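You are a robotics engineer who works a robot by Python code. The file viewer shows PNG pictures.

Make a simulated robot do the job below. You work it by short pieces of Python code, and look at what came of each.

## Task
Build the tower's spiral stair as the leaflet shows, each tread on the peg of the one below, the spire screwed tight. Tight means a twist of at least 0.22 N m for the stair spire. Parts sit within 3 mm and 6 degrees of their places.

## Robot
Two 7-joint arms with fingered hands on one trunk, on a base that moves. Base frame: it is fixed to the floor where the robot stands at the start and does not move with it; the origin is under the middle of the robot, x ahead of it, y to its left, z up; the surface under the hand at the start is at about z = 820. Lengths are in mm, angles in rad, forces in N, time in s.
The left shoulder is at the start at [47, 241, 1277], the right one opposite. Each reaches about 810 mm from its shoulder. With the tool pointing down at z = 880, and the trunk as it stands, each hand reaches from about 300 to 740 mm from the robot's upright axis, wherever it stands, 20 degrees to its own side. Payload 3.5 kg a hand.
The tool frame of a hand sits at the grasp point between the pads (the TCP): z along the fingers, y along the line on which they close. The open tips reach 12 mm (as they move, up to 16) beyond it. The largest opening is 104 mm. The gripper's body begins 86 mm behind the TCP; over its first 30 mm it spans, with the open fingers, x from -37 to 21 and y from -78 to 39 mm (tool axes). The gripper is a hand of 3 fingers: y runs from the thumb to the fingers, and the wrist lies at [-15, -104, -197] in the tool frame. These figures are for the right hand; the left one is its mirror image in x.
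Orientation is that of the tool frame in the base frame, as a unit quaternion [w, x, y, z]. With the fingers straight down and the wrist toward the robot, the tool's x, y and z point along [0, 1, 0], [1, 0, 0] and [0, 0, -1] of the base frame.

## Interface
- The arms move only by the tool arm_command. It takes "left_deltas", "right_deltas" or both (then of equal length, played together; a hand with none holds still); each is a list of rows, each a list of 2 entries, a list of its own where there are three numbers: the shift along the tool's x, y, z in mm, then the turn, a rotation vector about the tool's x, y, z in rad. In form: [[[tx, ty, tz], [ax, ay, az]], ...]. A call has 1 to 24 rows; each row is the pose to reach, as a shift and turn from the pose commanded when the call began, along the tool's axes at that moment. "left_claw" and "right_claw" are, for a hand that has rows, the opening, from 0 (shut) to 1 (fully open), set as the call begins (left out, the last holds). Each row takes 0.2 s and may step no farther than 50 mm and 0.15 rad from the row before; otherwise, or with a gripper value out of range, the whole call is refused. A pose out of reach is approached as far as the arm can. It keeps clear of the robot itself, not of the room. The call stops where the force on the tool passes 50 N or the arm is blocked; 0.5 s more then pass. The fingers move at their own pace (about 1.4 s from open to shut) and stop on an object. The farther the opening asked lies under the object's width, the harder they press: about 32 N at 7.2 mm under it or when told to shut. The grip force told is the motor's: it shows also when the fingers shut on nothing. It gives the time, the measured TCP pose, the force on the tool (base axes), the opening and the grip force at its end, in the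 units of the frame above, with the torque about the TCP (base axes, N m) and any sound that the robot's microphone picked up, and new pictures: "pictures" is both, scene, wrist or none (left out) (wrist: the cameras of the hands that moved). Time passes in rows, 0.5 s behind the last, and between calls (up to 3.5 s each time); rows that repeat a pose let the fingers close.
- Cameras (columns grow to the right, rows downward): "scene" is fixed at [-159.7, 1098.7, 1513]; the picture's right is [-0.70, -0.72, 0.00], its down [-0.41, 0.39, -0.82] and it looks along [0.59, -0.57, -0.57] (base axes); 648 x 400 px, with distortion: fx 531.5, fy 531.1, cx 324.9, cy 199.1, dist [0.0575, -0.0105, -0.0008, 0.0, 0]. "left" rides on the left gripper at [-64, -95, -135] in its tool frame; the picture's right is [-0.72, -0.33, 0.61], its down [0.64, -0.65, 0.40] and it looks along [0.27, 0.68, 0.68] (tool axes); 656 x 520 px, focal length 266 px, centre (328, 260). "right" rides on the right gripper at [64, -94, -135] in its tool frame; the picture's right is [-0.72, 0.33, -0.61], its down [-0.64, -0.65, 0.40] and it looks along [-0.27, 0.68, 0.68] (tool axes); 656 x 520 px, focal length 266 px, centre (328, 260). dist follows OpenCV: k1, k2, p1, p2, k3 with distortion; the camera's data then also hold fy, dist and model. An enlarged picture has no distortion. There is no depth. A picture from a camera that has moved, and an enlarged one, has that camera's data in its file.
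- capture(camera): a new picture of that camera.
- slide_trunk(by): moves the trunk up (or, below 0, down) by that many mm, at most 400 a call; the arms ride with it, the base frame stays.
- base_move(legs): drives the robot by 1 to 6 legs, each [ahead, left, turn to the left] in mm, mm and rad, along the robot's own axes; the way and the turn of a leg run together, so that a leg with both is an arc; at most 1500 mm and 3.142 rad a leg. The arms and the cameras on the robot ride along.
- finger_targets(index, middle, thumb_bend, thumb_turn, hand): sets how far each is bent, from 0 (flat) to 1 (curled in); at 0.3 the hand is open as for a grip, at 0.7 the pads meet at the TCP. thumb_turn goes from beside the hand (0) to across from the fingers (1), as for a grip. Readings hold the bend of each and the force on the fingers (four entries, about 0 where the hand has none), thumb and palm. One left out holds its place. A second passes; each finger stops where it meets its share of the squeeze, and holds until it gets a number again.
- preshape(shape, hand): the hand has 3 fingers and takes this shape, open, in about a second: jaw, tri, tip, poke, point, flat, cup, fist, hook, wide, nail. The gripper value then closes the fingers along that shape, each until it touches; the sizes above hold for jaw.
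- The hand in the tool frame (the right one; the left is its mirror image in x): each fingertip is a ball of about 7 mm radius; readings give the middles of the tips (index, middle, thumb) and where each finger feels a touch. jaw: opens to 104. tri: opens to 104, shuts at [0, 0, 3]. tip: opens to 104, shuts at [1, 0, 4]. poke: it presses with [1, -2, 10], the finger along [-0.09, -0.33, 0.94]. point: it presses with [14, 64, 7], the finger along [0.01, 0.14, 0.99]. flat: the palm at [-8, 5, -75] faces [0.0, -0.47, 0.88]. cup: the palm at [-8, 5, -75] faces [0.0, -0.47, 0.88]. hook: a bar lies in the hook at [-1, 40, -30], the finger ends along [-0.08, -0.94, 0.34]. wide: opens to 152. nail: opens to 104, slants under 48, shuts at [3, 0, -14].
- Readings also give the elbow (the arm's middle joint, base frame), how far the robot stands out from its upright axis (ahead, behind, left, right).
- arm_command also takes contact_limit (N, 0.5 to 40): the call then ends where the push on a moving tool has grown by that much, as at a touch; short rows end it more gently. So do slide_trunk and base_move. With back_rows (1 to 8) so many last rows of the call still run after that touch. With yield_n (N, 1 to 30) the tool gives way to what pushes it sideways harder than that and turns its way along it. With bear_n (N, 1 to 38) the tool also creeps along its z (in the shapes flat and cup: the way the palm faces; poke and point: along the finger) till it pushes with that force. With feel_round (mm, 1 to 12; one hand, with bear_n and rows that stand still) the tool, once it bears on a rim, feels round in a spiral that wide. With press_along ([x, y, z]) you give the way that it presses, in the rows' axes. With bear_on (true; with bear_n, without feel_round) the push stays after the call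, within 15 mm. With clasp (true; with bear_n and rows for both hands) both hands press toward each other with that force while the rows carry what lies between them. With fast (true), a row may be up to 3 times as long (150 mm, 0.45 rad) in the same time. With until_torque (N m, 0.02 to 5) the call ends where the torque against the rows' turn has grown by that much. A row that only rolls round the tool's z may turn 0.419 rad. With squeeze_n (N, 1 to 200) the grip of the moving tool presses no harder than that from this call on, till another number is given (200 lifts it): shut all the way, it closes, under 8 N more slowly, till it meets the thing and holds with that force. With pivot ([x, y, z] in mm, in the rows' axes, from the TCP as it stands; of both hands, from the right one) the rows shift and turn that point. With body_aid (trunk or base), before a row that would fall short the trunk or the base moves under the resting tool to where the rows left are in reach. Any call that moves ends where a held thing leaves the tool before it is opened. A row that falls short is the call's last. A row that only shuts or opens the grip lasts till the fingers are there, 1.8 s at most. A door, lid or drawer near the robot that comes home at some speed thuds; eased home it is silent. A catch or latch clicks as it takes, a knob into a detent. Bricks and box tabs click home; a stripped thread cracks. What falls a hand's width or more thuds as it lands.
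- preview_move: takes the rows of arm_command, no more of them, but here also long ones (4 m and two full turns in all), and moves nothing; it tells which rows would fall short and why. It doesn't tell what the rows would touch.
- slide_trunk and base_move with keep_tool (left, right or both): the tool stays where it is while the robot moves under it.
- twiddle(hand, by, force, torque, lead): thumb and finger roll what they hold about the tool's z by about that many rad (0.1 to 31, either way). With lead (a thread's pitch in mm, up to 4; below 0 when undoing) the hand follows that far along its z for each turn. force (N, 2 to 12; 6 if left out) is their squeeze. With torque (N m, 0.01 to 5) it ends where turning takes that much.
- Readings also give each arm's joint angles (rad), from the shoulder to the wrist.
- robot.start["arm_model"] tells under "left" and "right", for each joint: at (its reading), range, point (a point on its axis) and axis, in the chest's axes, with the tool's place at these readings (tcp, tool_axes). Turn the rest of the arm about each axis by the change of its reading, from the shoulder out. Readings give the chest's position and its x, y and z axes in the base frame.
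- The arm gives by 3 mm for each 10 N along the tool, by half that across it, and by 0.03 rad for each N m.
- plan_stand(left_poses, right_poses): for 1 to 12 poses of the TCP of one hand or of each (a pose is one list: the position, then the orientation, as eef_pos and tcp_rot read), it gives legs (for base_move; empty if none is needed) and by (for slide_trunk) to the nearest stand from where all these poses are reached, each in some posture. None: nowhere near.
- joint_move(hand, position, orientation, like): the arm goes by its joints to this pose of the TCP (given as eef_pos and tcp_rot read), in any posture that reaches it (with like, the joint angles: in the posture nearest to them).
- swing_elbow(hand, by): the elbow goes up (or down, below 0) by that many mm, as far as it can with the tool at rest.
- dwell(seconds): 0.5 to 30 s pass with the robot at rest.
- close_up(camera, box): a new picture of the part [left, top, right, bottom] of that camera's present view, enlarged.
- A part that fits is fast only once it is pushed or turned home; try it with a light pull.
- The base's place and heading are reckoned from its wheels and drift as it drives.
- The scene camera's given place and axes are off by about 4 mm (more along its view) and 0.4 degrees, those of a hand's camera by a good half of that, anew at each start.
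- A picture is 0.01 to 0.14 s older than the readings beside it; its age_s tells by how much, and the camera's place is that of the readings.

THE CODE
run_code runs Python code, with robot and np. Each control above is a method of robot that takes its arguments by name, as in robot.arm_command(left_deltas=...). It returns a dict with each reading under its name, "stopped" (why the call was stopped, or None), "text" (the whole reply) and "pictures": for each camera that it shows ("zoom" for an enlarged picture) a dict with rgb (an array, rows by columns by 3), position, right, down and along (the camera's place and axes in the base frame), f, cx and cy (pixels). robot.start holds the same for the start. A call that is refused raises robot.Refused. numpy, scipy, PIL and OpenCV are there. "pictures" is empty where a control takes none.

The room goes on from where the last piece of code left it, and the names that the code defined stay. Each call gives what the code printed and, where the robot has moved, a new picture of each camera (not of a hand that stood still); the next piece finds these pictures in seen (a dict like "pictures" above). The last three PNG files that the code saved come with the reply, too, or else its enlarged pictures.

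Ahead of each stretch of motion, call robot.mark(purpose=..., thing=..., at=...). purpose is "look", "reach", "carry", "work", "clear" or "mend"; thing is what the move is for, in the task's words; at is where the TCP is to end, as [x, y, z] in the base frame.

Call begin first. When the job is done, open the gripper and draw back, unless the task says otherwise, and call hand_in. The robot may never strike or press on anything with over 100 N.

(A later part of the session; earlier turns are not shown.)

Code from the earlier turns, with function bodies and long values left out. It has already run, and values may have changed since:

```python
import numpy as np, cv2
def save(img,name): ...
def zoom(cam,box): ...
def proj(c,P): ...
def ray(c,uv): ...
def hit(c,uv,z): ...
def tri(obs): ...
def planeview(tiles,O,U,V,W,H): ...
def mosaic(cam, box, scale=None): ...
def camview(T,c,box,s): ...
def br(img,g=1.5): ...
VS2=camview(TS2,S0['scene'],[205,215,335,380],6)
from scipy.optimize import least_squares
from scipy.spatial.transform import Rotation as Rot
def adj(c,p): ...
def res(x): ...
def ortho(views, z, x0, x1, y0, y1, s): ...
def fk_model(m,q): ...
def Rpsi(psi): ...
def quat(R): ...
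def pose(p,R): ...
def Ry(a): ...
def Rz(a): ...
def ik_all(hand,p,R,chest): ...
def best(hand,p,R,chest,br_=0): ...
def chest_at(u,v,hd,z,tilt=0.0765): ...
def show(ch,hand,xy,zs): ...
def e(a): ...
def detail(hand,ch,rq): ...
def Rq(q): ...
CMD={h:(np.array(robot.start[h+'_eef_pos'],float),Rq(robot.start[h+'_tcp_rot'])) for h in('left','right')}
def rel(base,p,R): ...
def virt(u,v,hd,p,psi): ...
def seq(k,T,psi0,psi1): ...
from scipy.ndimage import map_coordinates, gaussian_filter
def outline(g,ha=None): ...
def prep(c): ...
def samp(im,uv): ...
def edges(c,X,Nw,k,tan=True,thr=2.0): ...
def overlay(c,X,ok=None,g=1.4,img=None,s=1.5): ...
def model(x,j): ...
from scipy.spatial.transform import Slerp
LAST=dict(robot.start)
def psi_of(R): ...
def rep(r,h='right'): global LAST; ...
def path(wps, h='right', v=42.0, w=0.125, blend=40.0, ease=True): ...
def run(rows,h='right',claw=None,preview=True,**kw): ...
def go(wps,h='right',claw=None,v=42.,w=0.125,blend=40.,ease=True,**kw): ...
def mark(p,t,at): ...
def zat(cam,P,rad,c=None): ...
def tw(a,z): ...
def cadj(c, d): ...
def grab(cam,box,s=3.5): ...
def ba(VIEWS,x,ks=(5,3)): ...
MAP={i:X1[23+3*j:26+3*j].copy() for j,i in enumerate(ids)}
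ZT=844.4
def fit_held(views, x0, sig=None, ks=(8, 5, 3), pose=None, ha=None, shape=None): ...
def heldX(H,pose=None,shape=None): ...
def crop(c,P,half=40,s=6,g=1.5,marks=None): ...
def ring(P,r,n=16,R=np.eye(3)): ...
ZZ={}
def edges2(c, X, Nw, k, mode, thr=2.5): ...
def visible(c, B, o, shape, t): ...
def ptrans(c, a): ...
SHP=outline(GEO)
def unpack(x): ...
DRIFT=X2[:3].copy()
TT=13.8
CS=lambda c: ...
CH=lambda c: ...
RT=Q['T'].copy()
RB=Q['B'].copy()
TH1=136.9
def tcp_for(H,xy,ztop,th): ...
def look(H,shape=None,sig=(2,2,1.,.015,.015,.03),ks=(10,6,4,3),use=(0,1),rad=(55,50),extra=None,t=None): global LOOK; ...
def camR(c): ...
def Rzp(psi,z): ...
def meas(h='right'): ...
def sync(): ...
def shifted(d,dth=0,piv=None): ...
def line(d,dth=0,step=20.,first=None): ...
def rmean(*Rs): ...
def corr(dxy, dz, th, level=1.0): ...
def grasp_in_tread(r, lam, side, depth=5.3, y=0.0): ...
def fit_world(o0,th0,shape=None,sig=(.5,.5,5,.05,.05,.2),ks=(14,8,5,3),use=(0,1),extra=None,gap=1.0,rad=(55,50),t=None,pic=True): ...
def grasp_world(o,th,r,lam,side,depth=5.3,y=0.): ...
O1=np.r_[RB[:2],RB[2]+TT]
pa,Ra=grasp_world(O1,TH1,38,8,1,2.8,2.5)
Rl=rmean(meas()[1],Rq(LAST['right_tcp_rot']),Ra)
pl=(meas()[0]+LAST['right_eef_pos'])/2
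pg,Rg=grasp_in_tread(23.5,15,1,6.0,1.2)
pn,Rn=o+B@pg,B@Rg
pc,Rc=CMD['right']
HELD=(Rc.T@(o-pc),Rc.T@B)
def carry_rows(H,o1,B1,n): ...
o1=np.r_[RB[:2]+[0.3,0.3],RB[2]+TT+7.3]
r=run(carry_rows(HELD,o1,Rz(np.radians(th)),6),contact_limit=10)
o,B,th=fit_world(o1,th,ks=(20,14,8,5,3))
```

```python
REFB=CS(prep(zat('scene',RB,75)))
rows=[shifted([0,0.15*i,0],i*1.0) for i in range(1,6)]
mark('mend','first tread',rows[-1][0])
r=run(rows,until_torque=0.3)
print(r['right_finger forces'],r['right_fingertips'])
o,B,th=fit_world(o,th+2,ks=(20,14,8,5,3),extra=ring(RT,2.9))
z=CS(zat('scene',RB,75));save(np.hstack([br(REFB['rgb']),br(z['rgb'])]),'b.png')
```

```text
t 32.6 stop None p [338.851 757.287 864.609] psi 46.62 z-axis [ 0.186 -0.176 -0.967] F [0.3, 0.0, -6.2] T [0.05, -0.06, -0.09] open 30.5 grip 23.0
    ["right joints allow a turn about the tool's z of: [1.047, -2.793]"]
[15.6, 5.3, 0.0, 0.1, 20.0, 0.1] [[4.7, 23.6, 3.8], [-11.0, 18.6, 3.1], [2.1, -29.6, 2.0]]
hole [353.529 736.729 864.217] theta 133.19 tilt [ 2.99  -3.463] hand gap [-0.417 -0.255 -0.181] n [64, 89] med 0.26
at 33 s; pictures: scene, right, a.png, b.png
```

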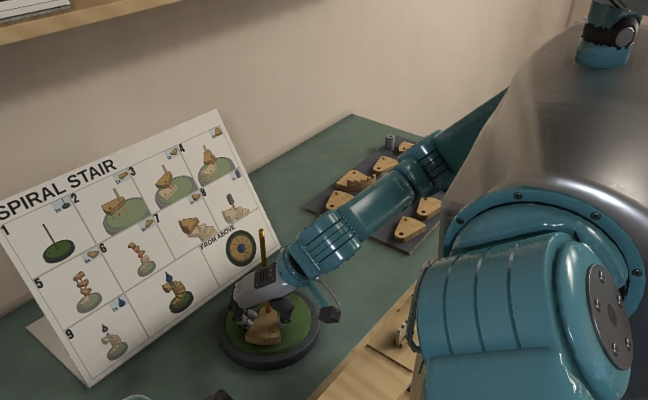

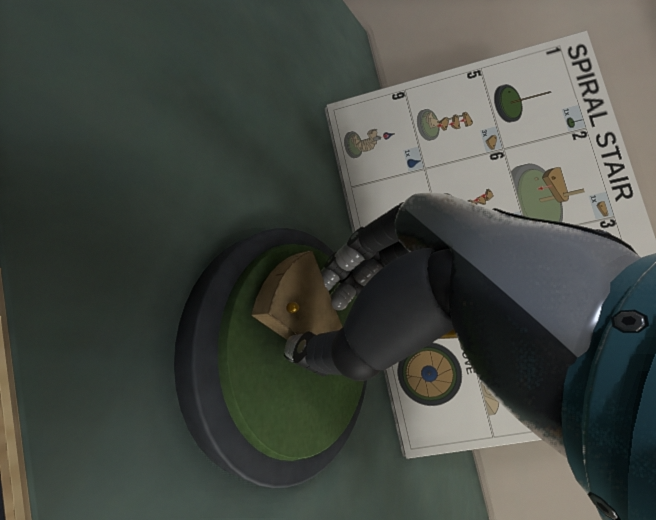

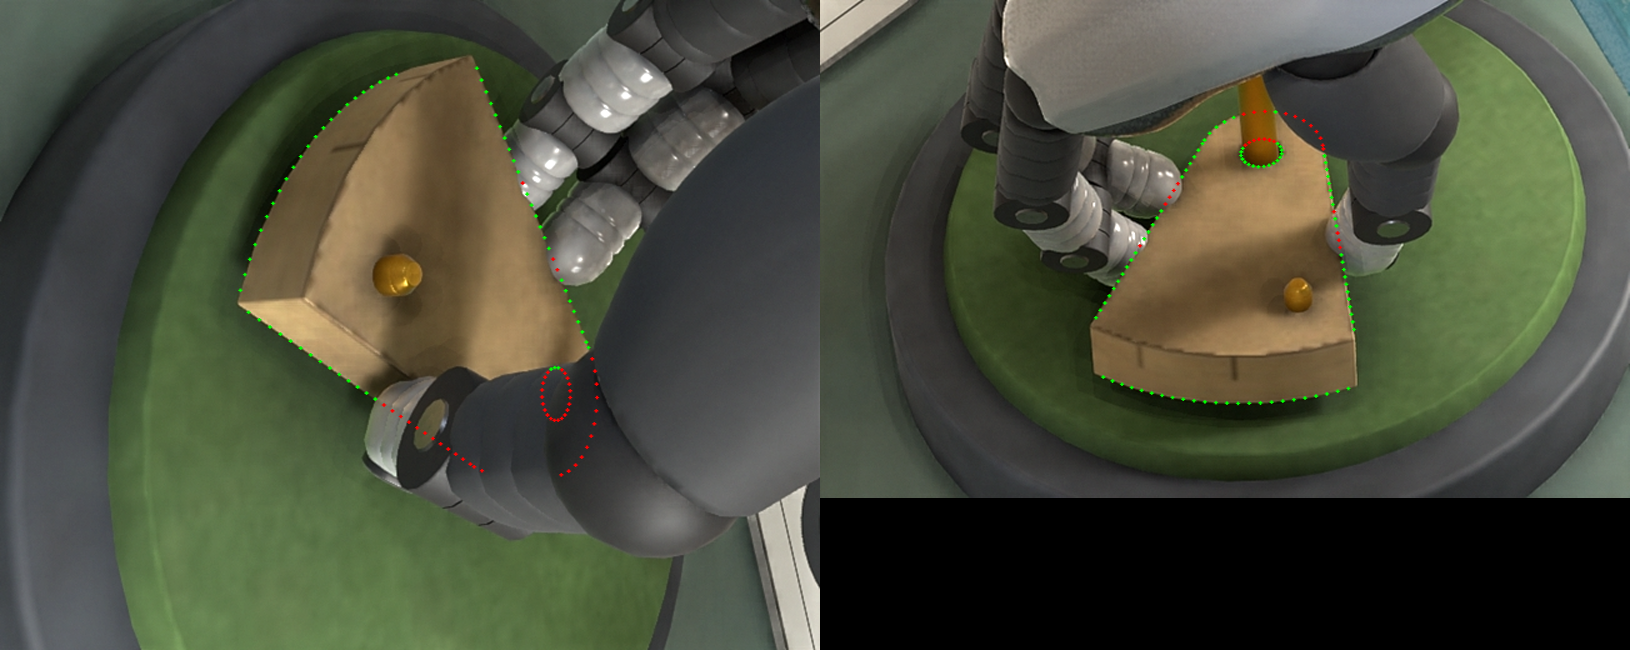

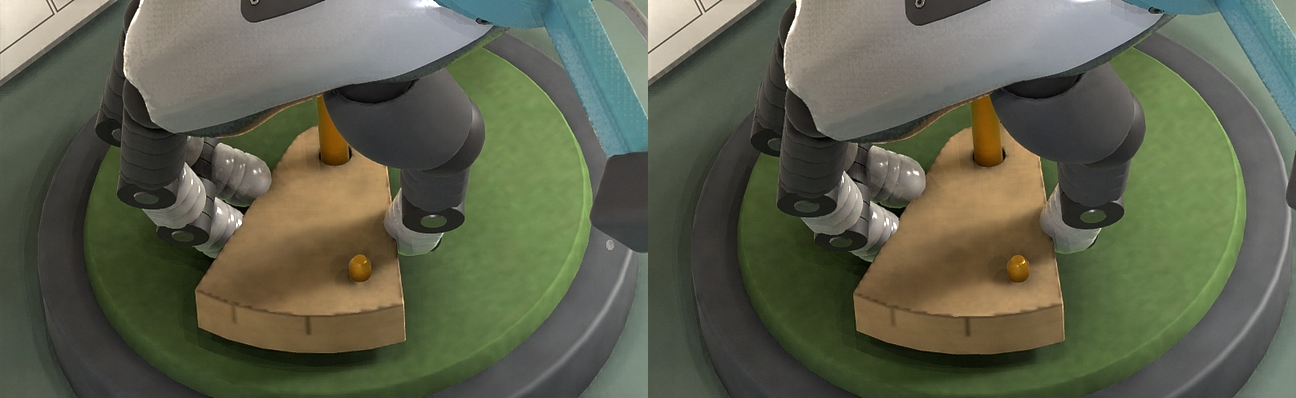

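```python
pc,Rc=CMD['right']
r=run([(pc-[0,0,1.5],Rc),(pc-[0,0,2.5],Rc)])
r=run([CMD['right']],claw=0.585)
o,B,th=fit_world(o,th,sig=(3,3,3,.05,.05,.2),ks=(20,14,8,5,3),extra=ring(RT,2.9))
def base_pose(show=True):
    # base shift and turn from the scene camera, by matching the lawn's texture with the start picture
    z=CS(prep(zat('scene',RB,72)));s=3.;n=int(150*s)
    A=ortho([CS(VS2)],RB0[2],RB0[0]-75,RB0[0]+75,RB0[1]-75,RB0[1]+75,s).astype(np.float32)
    Bm=ortho([z],RB0[2],RB0[0]-75,RB0[0]+75,RB0[1]-75,RB0[1]+75,s).astype(np.float32)
    yy,xx=np.mgrid[:n,:n];rr=np.hypot(xx-n/2,yy-n/2)/s
    def feat(I):
        m=(I[...,1]>I[...,0]*1.12)&(I[...,1]>I[...,2]*1.35)&(rr<64);m=cv2.erode(m.astype(np.uint8),np.ones((13,13)))>0
        g=np.log(I[...,1]+5);return (gaussian_filter(g,1.5)-gaussian_filter(g,6))*m,m
    fa,ma=feat(A);fb,mb=feat(Bm);res=[]
    for a in np.arange(-12,12.1,0.25):
        M=cv2.getRotationMatrix2D((n/2,n/2),a,1);f=cv2.warpAffine(fa,M,(n,n));k=24
        c=cv2.matchTemplate(np.pad(fb,k),f,cv2.TM_CCORR_NORMED);i,j=np.unravel_index(c.argmax(),c.shape);res.append((c.max(),a,-(i-k)/s,-(j-k)/s))
    res.sort(reverse=True);print('base match (score, turn, dx, dy)',np.round(res[:3],2).tolist(),'px',mb.sum());return res[0]
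RB0=RB.copy();RT0_=RT.copy()
bp_=base_pose()
z=CS(zat('scene',RT,1));im,o_=crop(z,RT,half=40,s=6,marks=ring(RT,2.9));save(im,'b.png');print(o_,proj(z,RT))
```

```text
t 33.1 stop None p [338.305 757.801 863.621] psi 46.46 z-axis [ 0.188 -0.175 -0.966] F [1.0, -1.5, -0.8] T [-0.02, -0.02, -0.2] open 29.6 grip 22.0
    ["right joints allow a turn about the tool's z of: [1.222, -2.793]"]
t 34.5 stop None p [337.342 757.807 864.102] psi 46.66 z-axis [ 0.186 -0.176 -0.967] F [-0.4, -0.4, 0.9] T [-0.02, -0.01, 0.03] open 61.6 grip 0.1
    ["right joints allow a turn about the tool's z of: [1.222, -2.793]"]
hole [352.829 737.118 865.155] theta 133.00 tilt [ 2.856 -3.681] hand gap [-0.666 -1.095 -1.321] n [79, 99] med 0.20
base match (score, turn, dx, dy) [[0.11, 1.0, -1.67, -1.0], [0.11, 1.25, -1.67, -1.0], [0.11, 0.75, -1.67, -1.33]] px 19459
(299, 172) [[339.219 211.515]]
at 35 s; pictures: scene, right, a.png, b.png
```

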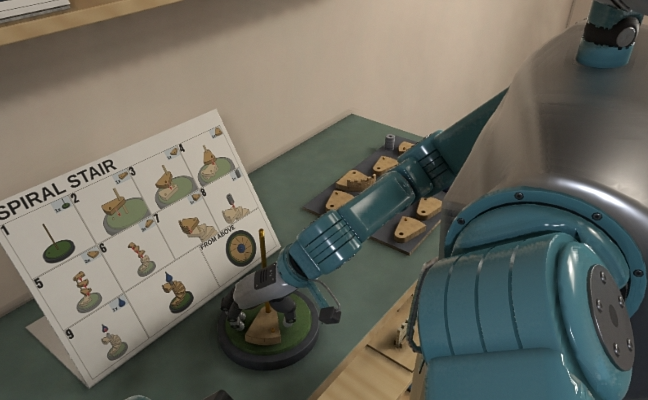

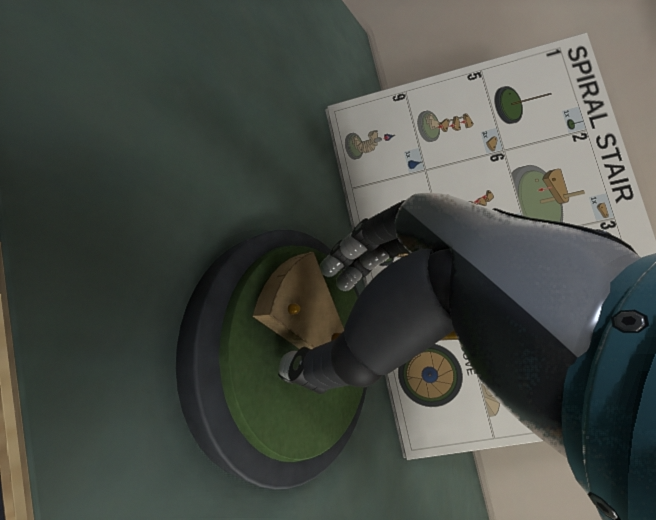

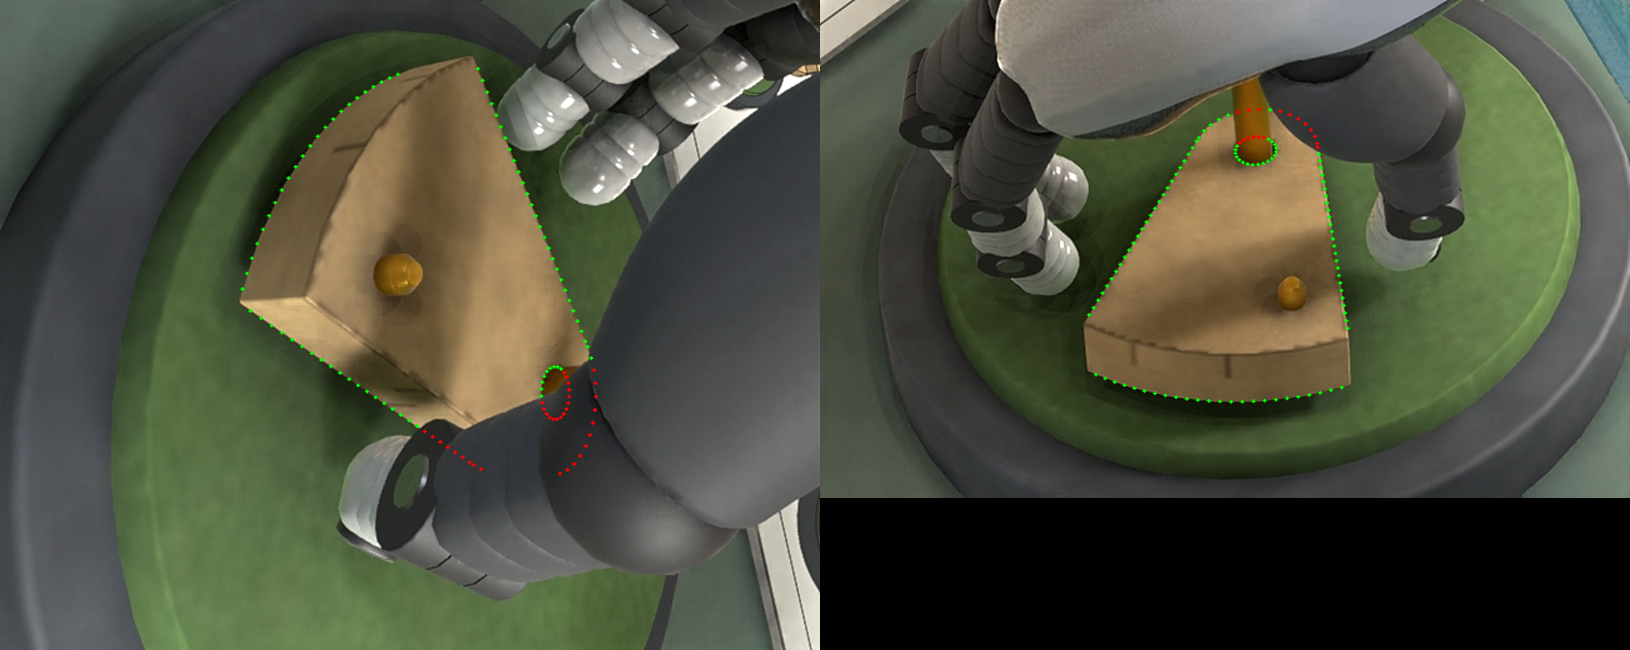

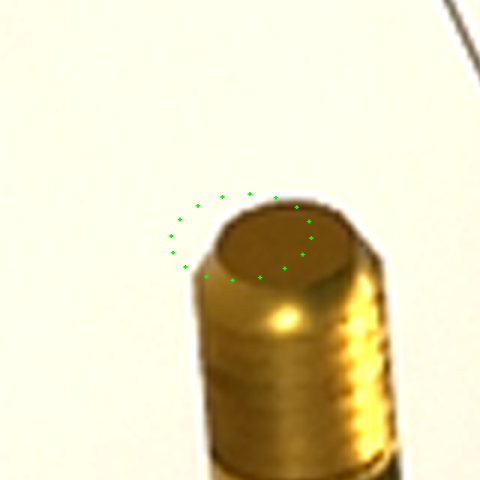

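```python
_zt=prep(ZZ['scene','T']);_TPL=_zt['_c'][int(208.5)-9:int(208.5)+10,338-14:338+14].copy()
def rod_now(pic=False):
    global RT,RB
    z=prep(zat('scene',RT,1));u,v=proj(CS(z),RT)[0];u0,v0=int(u)-45,int(v)-40
    f=lambda I:np.ascontiguousarray(I/ (I.sum(2,keepdims=True)+30)).astype(np.float32)
    c=cv2.matchTemplate(f(z['_c'][v0:v0+80,u0:u0+90]),f(_TPL),cv2.TM_SQDIFF)
    c2=cv2.resize(c,None,fx=8,fy=8,interpolation=cv2.INTER_CUBIC);i,j=np.unravel_index(c2.argmin(),c2.shape)
    uv=(u0+(j+.5)/8-.5+14,v0+(i+.5)/8-.5+9.5);P=hit(CS(z),uv,RT0_[2])
    print('rod tip',P,'moved',P[:2]-RT[:2],'err %.3f'%c.min())
    if pic: save(crop(CS(z),P,half=40,s=6,g=1.1,marks=ring(P,2.9))[0],'c.png')
    return P
P=rod_now(True);RT=P;RB=np.r_[P[:2],RB0[2]]
pg,Rg=grasp_world(np.r_[RB[:2],0],133,42,4,1,0,0)
Rg=Rg@Rot.from_rotvec([np.radians(-6),0,0]).as_matrix()
tips=np.array([[5.9,37.6,4.0],[-10.4,36.8,3.8],[0,-39.1,2.7]]);w=tips@Rg.T
if w[2,2]>w[0,2]: Rg=Rg@Rot.from_rotvec([np.radians(12),0,0]).as_matrix();w=tips@Rg.T
Bt=Rz(np.radians(133));pg[2]=RB[2]+7+2.5-w[2,2]
loc=(pg+w-RB)@Bt;pg=pg+Bt@[0,-36.3-loc[0,1],0];print((pg+w-RB)@Bt)
CMD['right']=((meas()[0]+LAST['right_eef_pos'])/2,rmean(meas()[1],Rq(LAST['right_tcp_rot']),CMD['right'][1]))
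mark('mend','first tread',pg)
r=go([(pg+[0,0,1],Rg)],v=8,w=0.06,contact_limit=4)
o,B,th=fit_world(o,th,sig=(3,3,3,.05,.05,.2),ks=(20,14,8,5,3),extra=ring(RT,2.9))
```

```text
rod tip [ 353.45   736.907 1034.957] moved [-1.75  -1.007] err 0.149
[[ 48.126 -36.3    15.797]
 [ 31.874 -35.483  17.049]
 [ 41.772  40.116   9.5  ]]
t 36.0 stop None p [323.832 767.1   865.711] psi 43.30 z-axis [ 0.123  0.018 -0.992] F [-0.1, 0.2, 0.0] T [-0.04, 0.0, 0.01] open 61.7 grip 0.1
    ["right joints allow a turn about the tool's z of: [1.222, -3.84]"]
hole [352.873 737.043 865.101] theta 132.96 tilt [ 2.801 -3.556] hand gap [-0.443 -1.148 -1.59 ] n [49, 107] med 0.24
at 36 s; pictures: scene, right, c.png, a.png
```

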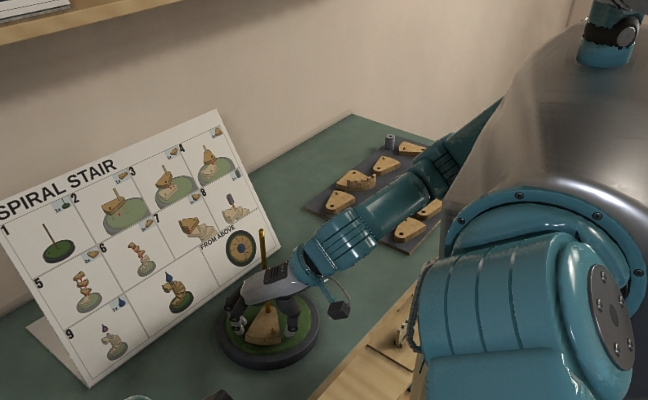

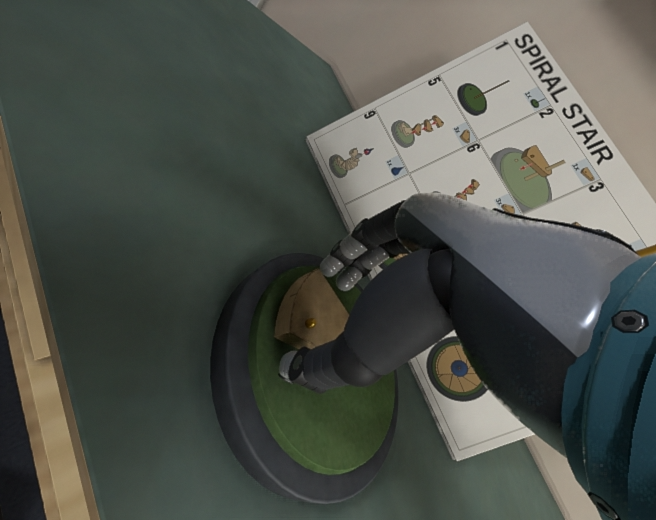

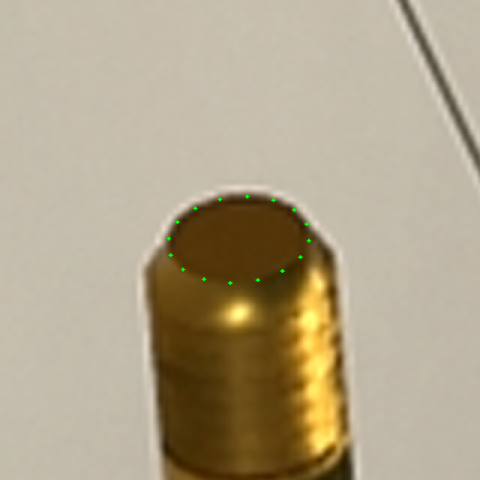

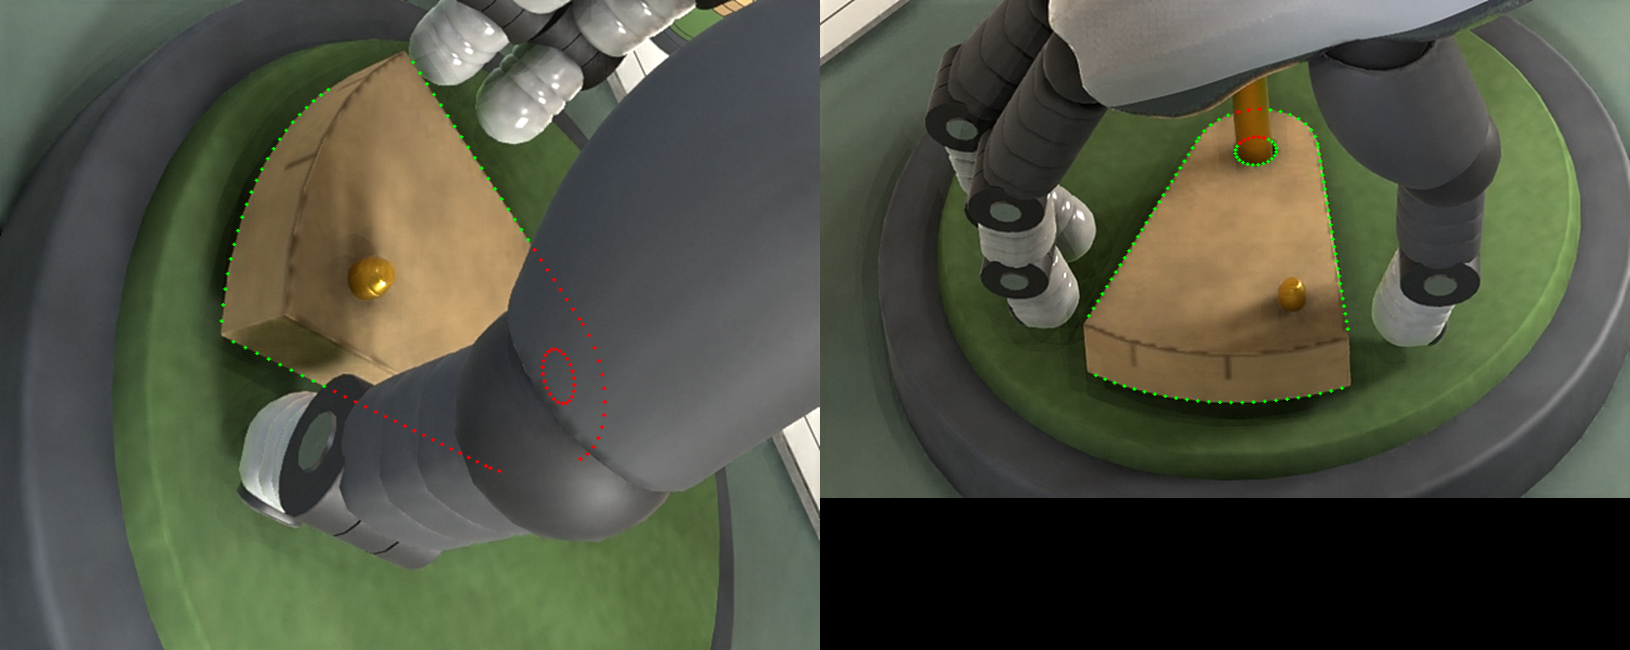

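```python
pc,Rc=CMD['right']
r=run([(pc-[0,0,d],Rc) for d in(2,3.5,5,6,7,8,9,10)],contact_limit=11)
print(r['right_finger forces'],r['right_fingertips'],r['right_bend'])
p,R=meas();print((p+np.array(r['right_fingertips'])@R.T-RB)@Bt)
o,B,th=fit_world(o,th,sig=(3,3,3,.05,.05,.2),ks=(20,14,8,5,3),extra=ring(RT,2.9))
```

```text
t 38.2 stop stopped in row 8 (right hand): the force on the tool changed by as much as was asked; the commanded pose now lies on the row's line, as far along as the tool got p [323.824 767.605 862.29 ] psi 43.46 z-axis [ 0.118  0.021 -0.993] F [0.6, 1.1, 0.9] T [-0.06, 0.02, 0.01] open 60.8 grip 0.1
    ["right joints allow a turn about the tool's z of: [1.222, -3.84]", "stopped in row 8 (right hand): the force on the tool changed by as much as was asked; the commanded pose now lies on the row's line, as far along as the tool got"]
[0.1, 0.0, 0.0, 0.0, 0.7, 0.0] [[5.9, 38.1, 3.9], [-11.2, 37.0, 4.2], [0.1, -37.9, 2.9]] [0.46, 0.47, 0.47, 0.99]
[[ 48.593 -37.561  13.464]
 [ 31.501 -36.52   14.179]
 [ 42.265  38.146   7.215]]
hole [352.969 736.99  865.215] theta 133.03 tilt [ 2.557 -3.383] hand gap [ 0.205 -0.593 -0.205] n [45, 107] med 0.26
at 38 s; pictures: scene, right, a.png
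```

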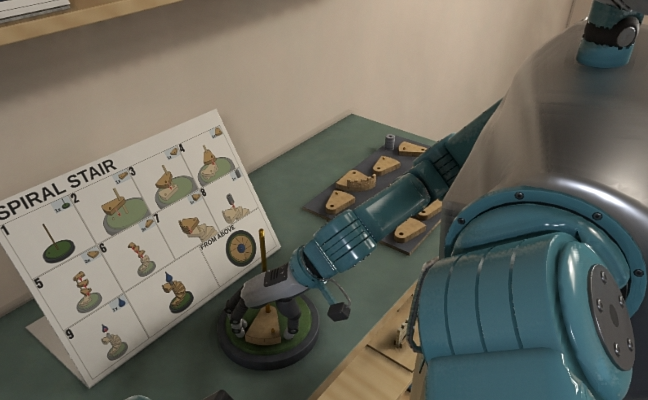

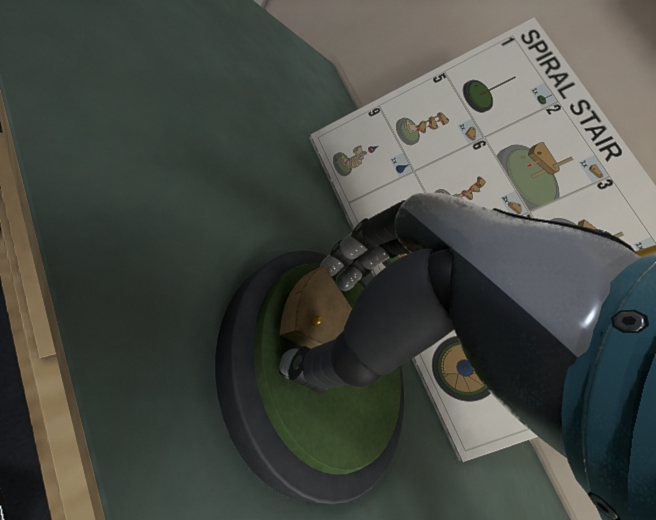

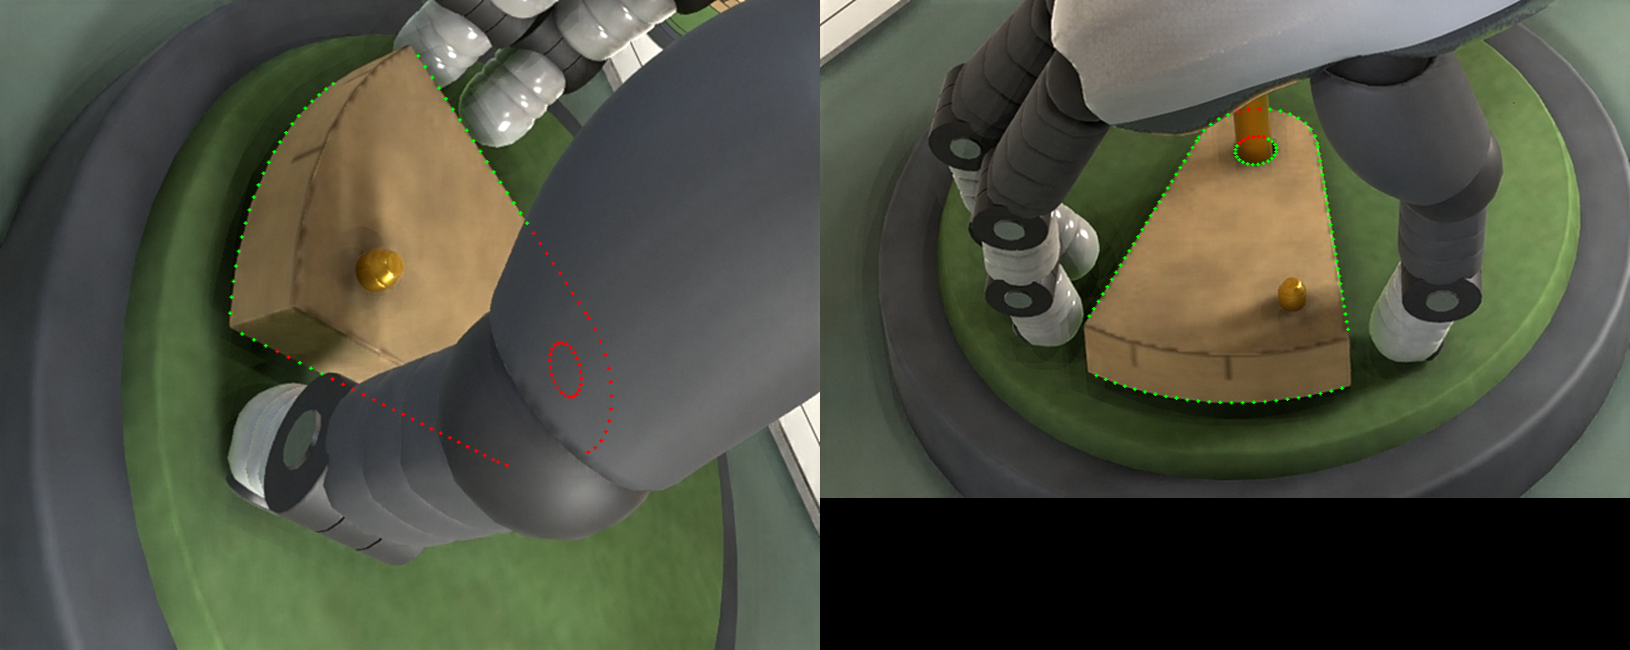

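```python
pc,Rc=CMD['right']
r=run([(pc-[0,0,d],Rc) for d in(3,5.5)]);print(r['right_finger forces'],r['right_fingertips'])
if r['right_wrist_force'][2]>6:
    r=robot.finger_targets(index=0.55,hand='right');rep(r);print(r['right_finger forces'],r['right_fingertips'],r['right_bend'])
o,B,th=fit_world(o,th+2,sig=(1,1,3,.05,.05,.2),ks=(20,14,8,5,3),extra=ring(RT,2.9))
P=rod_now()
```

```text
t 39.0 stop None p [324.694 768.518 860.562] psi 43.55 z-axis [ 0.112  0.021 -0.993] F [-0.3, 0.6, 9.4] T [-0.23, 0.29, -0.05] open 60.9 grip 0.0
    ["right joints allow a turn about the tool's z of: [1.222, -3.84]"]
[0.0, 0.0, 0.1, 0.1, 9.7, 0.0] [[5.9, 38.1, 3.9], [-11.2, 37.0, 4.2], [0.1, -37.9, 2.9]]
t 40.3 stop None p [325.457 767.435 860.539] psi 43.35 z-axis [ 0.112  0.02  -0.994] F [0.4, 2.0, 9.4] T [-0.26, 0.31, -0.12] open 50.1 grip 5.4
[1.7, 0.0, 0.1, 0.0, 9.4, 0.0] [[5.9, 25.9, 4.4], [-11.2, 37.0, 4.2], [0.3, -38.8, 3.3]] [0.55, 0.47, 0.48, 1.0]
hole [353.166 736.814 862.484] theta 138.65 tilt [-0.196 -0.276] hand gap [ 12.311   3.921 -11.52 ] n [39, 104] med 0.38
rod tip [ 353.466  736.825 1034.957] moved [ 0.016 -0.082] err 0.069
at 40 s; pictures: scene, right, a.png
```

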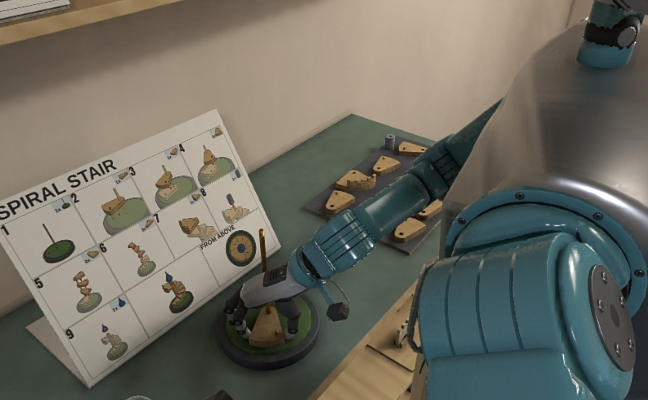

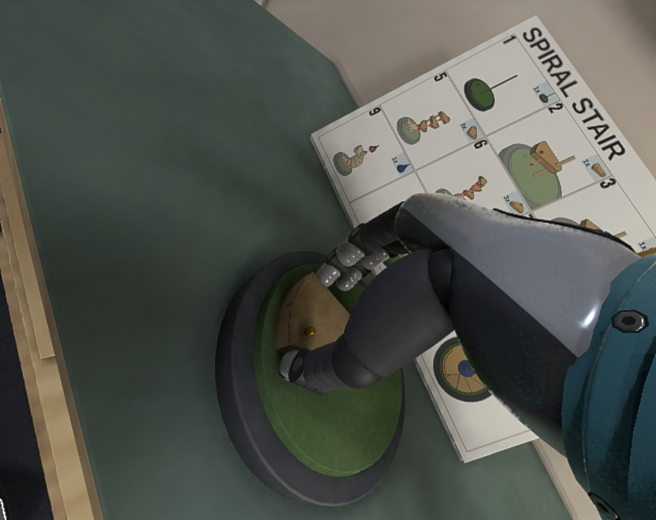

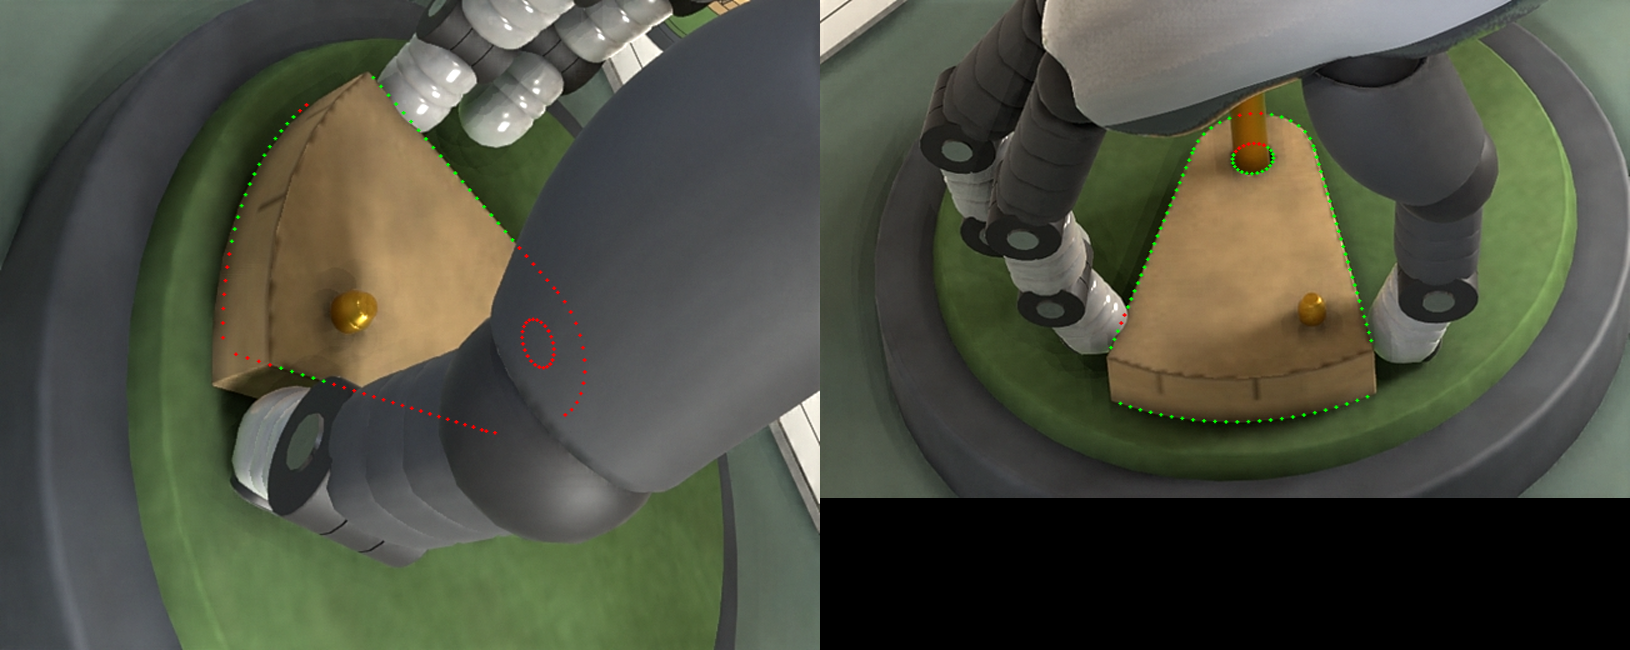

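```python
RT=P;RB=np.r_[P[:2],RB0[2]]
for i in MAP:
    q=Rz(DRIFT[2])@(np.r_[MAP[i][:2],0]-[354,739,0])+[354,739,0];MAP[i]=np.r_[q[:2]+DRIFT[:2],MAP[i][2]]
def via(R0,R1,t): return Slerp([0,1],Rot.from_matrix([R0,R1]))(t).as_matrix()
GR,GL,GD=20.5,12,5.1
pc,Rc=CMD['right']
pg,Rg=grasp_world(np.r_[MAP['8'][:2],ZT],MAP['8'][2],GR,GL,1,GD,1.0)
mark('clear','first tread',pc+[0,0,40])
wps=[(pc+[0,0,25],Rc),(pc+[-6,6,120],Rc),(np.r_[pc[:2]+[-6,-10],1068],Rc),([360,660,1068],via(Rc,Rg,0.15)),(pg+[-15,60,100],via(Rc,Rg,0.92)),(pg+[0,0,35],Rg)]
rows=path(wps,blend=25);print(len(rows))
print(robot.preview_move(right_deltas=[rel(CMD['right'],*a) for a in rows[1::2]+[(pg,Rg)]])['text'])
```

```text
25
every row is in reach
right fingertips at the last pose, as now bent (base frame): [[570.0, 74.0, 837.0], [560.0, 57.0, 841.0], [536.0, 130.0, 839.0]]
at 40 s; pictures: scene
```

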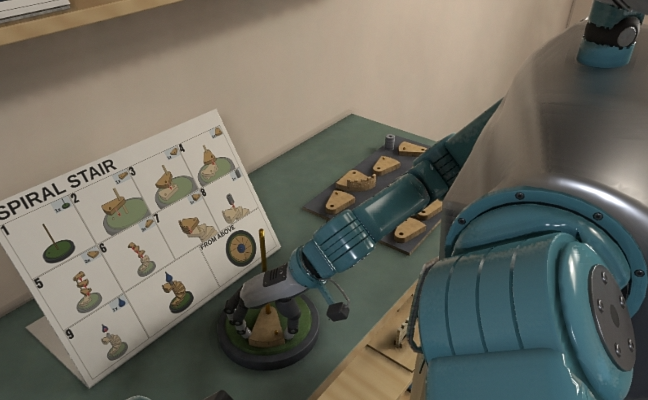

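```python
r=run([(pc+[0,0,1.5],Rc),(pc+[0,0,5],Rc),(pc+[0,0,14],Rc),(pc+[0,0,30],Rc)],claw=0.585)
mark('reach','second tread',pg)
r=go(wps[1:],claw=0.53,v=45,blend=25)
print(r['right_fingertips'],r['right_joint angles'],r['chest position'])
def fit_mat(a,shape=None,rad=60,ks=(22,14,8,5,3),zfree=0.7,ctr=25):
    shape=shape or SHP;c=CH(prep(zat('right',np.r_[a[:2]+ctr*e(a[2]),ZT],rad)));xp=np.r_[a,ZT];x=xp.copy()
    un=lambda x:(Rz(np.radians(x[2])),np.r_[x[:2],x[3]])
    for k in ks:
        B,o=un(x);Pm,Nm,md=visible(c,B,o,shape,TT);tg,n,ok=edges2(c,Pm@B.T+o,Nm@B.T,k,md)
        f=lambda x:np.r_[((proj(c,Pm@un(x)[0].T+un(x)[1])-tg)*n).sum(1)[ok],1.5*(x-xp)/[4,4,2,zfree]]
        s=least_squares(f,x,loss='soft_l1',f_scale=0.7,x_scale='jac');x=s.x
    B,o=un(x);save(overlay(c,Pm@B.T+o,ok,s=1.25),'a.png');print('mat fit',x,'diff',x-xp,'n',ok.sum(),'med %.2f'%np.median(np.abs(s.fun)));return x
x=fit_mat(MAP['8'])
o1,B1,th1=fit_world(np.r_[RB[:2],RB[2]+14],138.4,use=(1,),sig=(.4,.4,2,.02,.02,.1),ks=(8,5,3),pic=False)
```

```text
t 41.6 stop None p [322.428 765.645 884.601] psi 43.41 z-axis [ 0.118  0.022 -0.993] F [0.5, 0.6, -0.4] T [0.03, 0.04, 0.05] open 60.8 grip 0.1
    ["right joints allow a turn about the tool's z of: [1.222, -4.014]"]
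t 46.5 stop None p [553.949  94.282 877.596] psi -63.31 z-axis [-0.181 -0.09  -0.979] F [-0.3, 0.0, 1.1] T [-0.02, 0.0, -0.02] open 53.9 grip 0.0
    ["right joints allow a turn about the tool's z of: [0.524, -1.396]"]
[[5.8, 33.8, 3.7], [-10.7, 34.0, 4.0], [0.7, -34.9, 2.9]] [0.78, 1.103, -0.932, 0.949, 0.66, -1.243, 1.368] [-24.5, 632.0, 1280.3]
mat fit [534.199  85.565  26.517 844.595] diff [ 0.064 -2.056  0.096  0.195] n 88 med 0.13
hole [353.302 736.896 862.302] theta 138.74 tilt [ 0.097 -0.118] hand gap [0. 0. 0.] n [0, 99] med 0.28
at 46 s; pictures: scene, right, a.png
```

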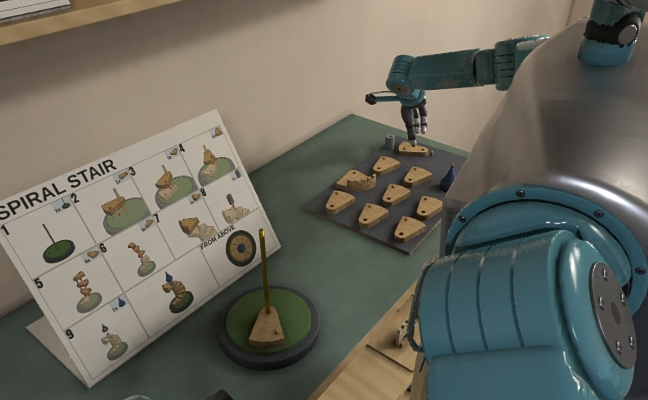

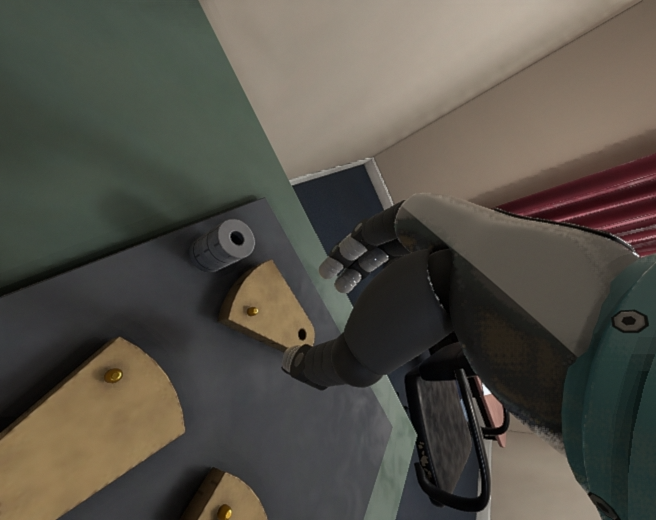

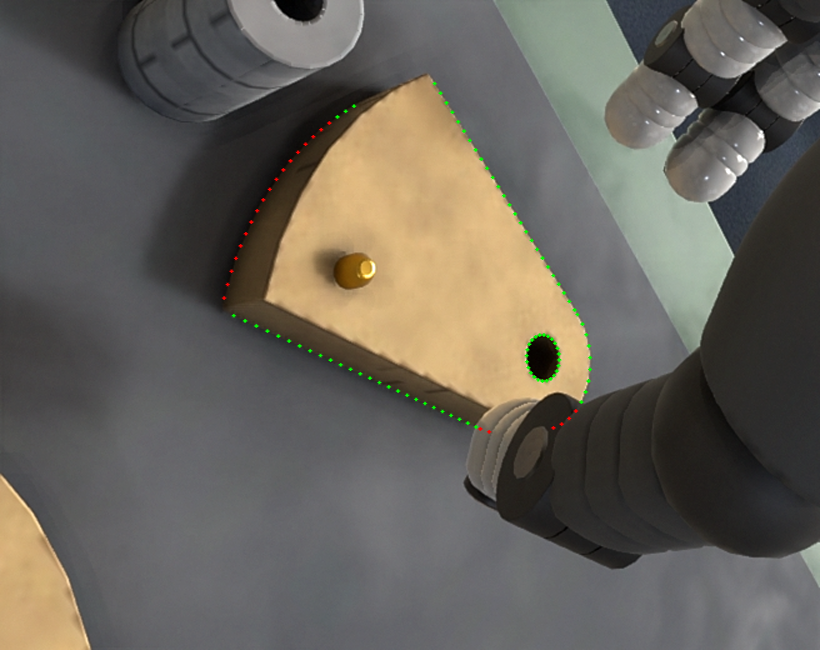

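```python
PLACED={1:th1};ZK=lambda k:RB0[2]+13.95*k
def resync(g=0.6,say=True):
    p,R=meas();pe=(p+np.array(LAST['right_eef_pos']))/2;Re=rmean(R,Rq(LAST['right_tcp_rot']));pc,Rc=CMD['right']
    w=Rot.from_matrix(Re@Rc.T).as_rotvec()
    if say: print('   cmd err',pe-pc,np.degrees(w))
    CMD['right']=(pc+g*(pe-pc),Rot.from_rotvec(g*w).as_matrix()@Rc)
def grip_tread(a,side,name,sq=22,gr=None,gl=None,gd=None):
    global HELD
    resync();pg,Rg=grasp_world(np.r_[a[:2],ZT],a[2],gr or GR,gl or GL,side,gd or GD,1.0)
    mark('reach',name,pg)
    r=run([(pg+[0,0,h],Rg) for h in(24,11,3,0)])
    print(r['right_finger forces'])
    if r['stopped'] or abs(r['right_wrist_force'][2])>6: return r
    r=run([CMD['right']],claw=0,squeeze_n=sq);print(r['right_finger forces'],r['right_fingertips'])
    p,R=meas();H=(R.T@(np.r_[a[:2],ZT]-p),R.T@Rz(np.radians(a[2])))
    HELD=look(H,sig=(3,3,1.,.02,.02,.06),ks=(16,10,6,4,3),use=(0,));return r
r=grip_tread(x[:3],1,'second tread')
```

```text
cmd err [-0.166 -1.53   0.175] [ 0.131 -0.222  0.293]
t 47.5 stop None p [552.75   93.704 841.511] psi -63.83 z-axis [-0.182 -0.089 -0.979] F [-1.3, -0.2, -0.2] T [0.01, 0.0, -0.02] open 53.9 grip 0.0
    ["right joints allow a turn about the tool's z of: [0.349, -0.873]"]
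[0.2, 0.0, 0.0, 0.0, 0.0, 0.0]
t 48.8 stop None p [552.716  93.448 841.848] psi -63.83 z-axis [-0.181 -0.089 -0.979] F [0.2, 0.1, -0.3] T [0.0, 0.02, -0.03] open 36.3 grip 9.9
    ["right joints allow a turn about the tool's z of: [0.349, -0.873]"]
[0.1, 1.1, 0.0, 0.1, 1.0, 0.1] [[6.0, 24.4, 4.3], [-11.0, 18.7, 4.2], [-0.5, -28.6, 2.8]]
in hand [-20.773  -4.067   1.593] turn [ 0.398 -0.301 -1.077] scene gap [0. 0. 0.] n [55, 0] med 0.17
hole-rod [ 178.909 -648.842] scene [ 178.909 -648.842] top z 844.48 theta 25.44 tilt deg [-0.096 -0.49 ]
at 49 s; pictures: scene, right, a.png
```

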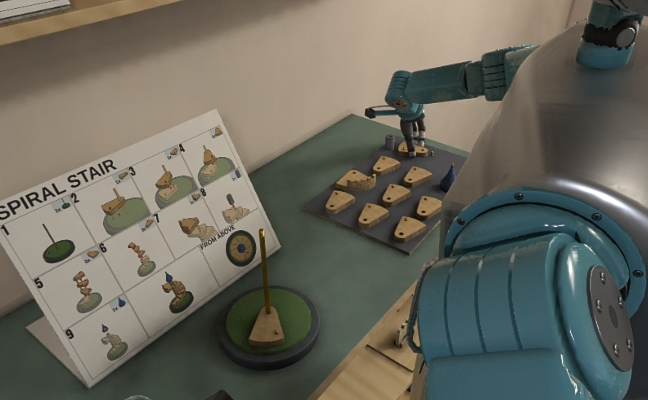

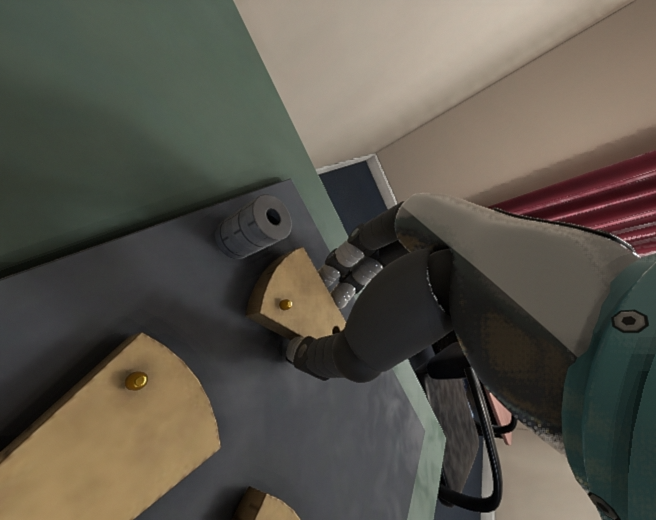

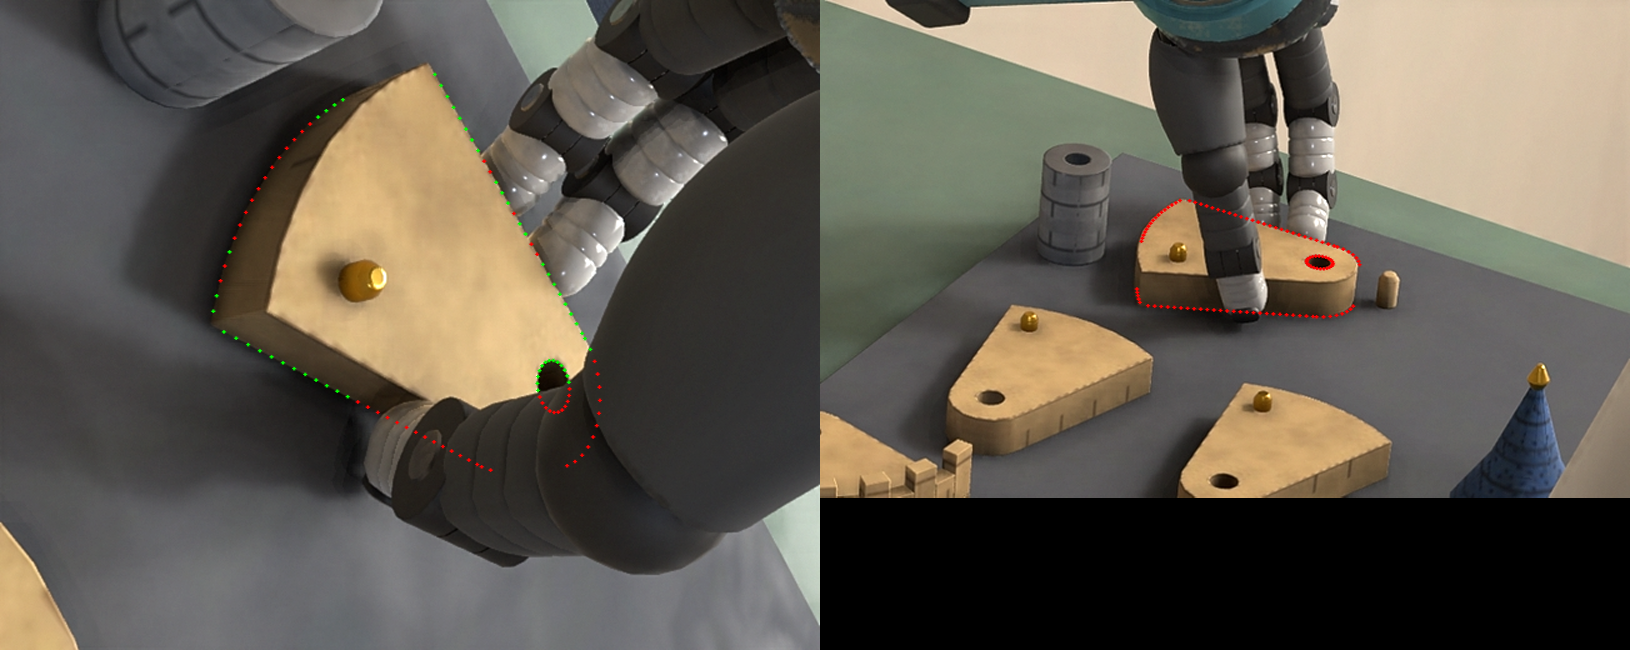

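```python
r=robot.dwell(seconds=0.5);rep(r);print(r['right_finger forces'],r['right_fingertips'])
HELD=look(HELD,sig=(3,3,1.,.02,.02,.06),ks=(16,10,6,4,3),use=(0,))
```

```text
t 49.3 stop None p [552.869  93.665 841.613] psi -63.82 z-axis [-0.181 -0.089 -0.979] F [-0.2, -0.5, -0.6] T [-0.01, 0.0, 0.0] open 34.1 grip 16.9
[8.2, 3.7, 0.0, 0.1, 12.1, 0.1] [[6.1, 23.4, 3.5], [-10.9, 20.5, 3.4], [0.7, -26.8, 3.1]]
in hand [-20.429  -2.477   1.031] turn [0.124 0.216 0.195] scene gap [0. 0. 0.] n [52, 0] med 0.17
hole-rod [ 180.167 -649.857] scene [ 180.167 -649.857] top z 844.72 theta 25.65 tilt deg [ 0.137 -0.52 ]
at 49 s; pictures: scene, a.png
```

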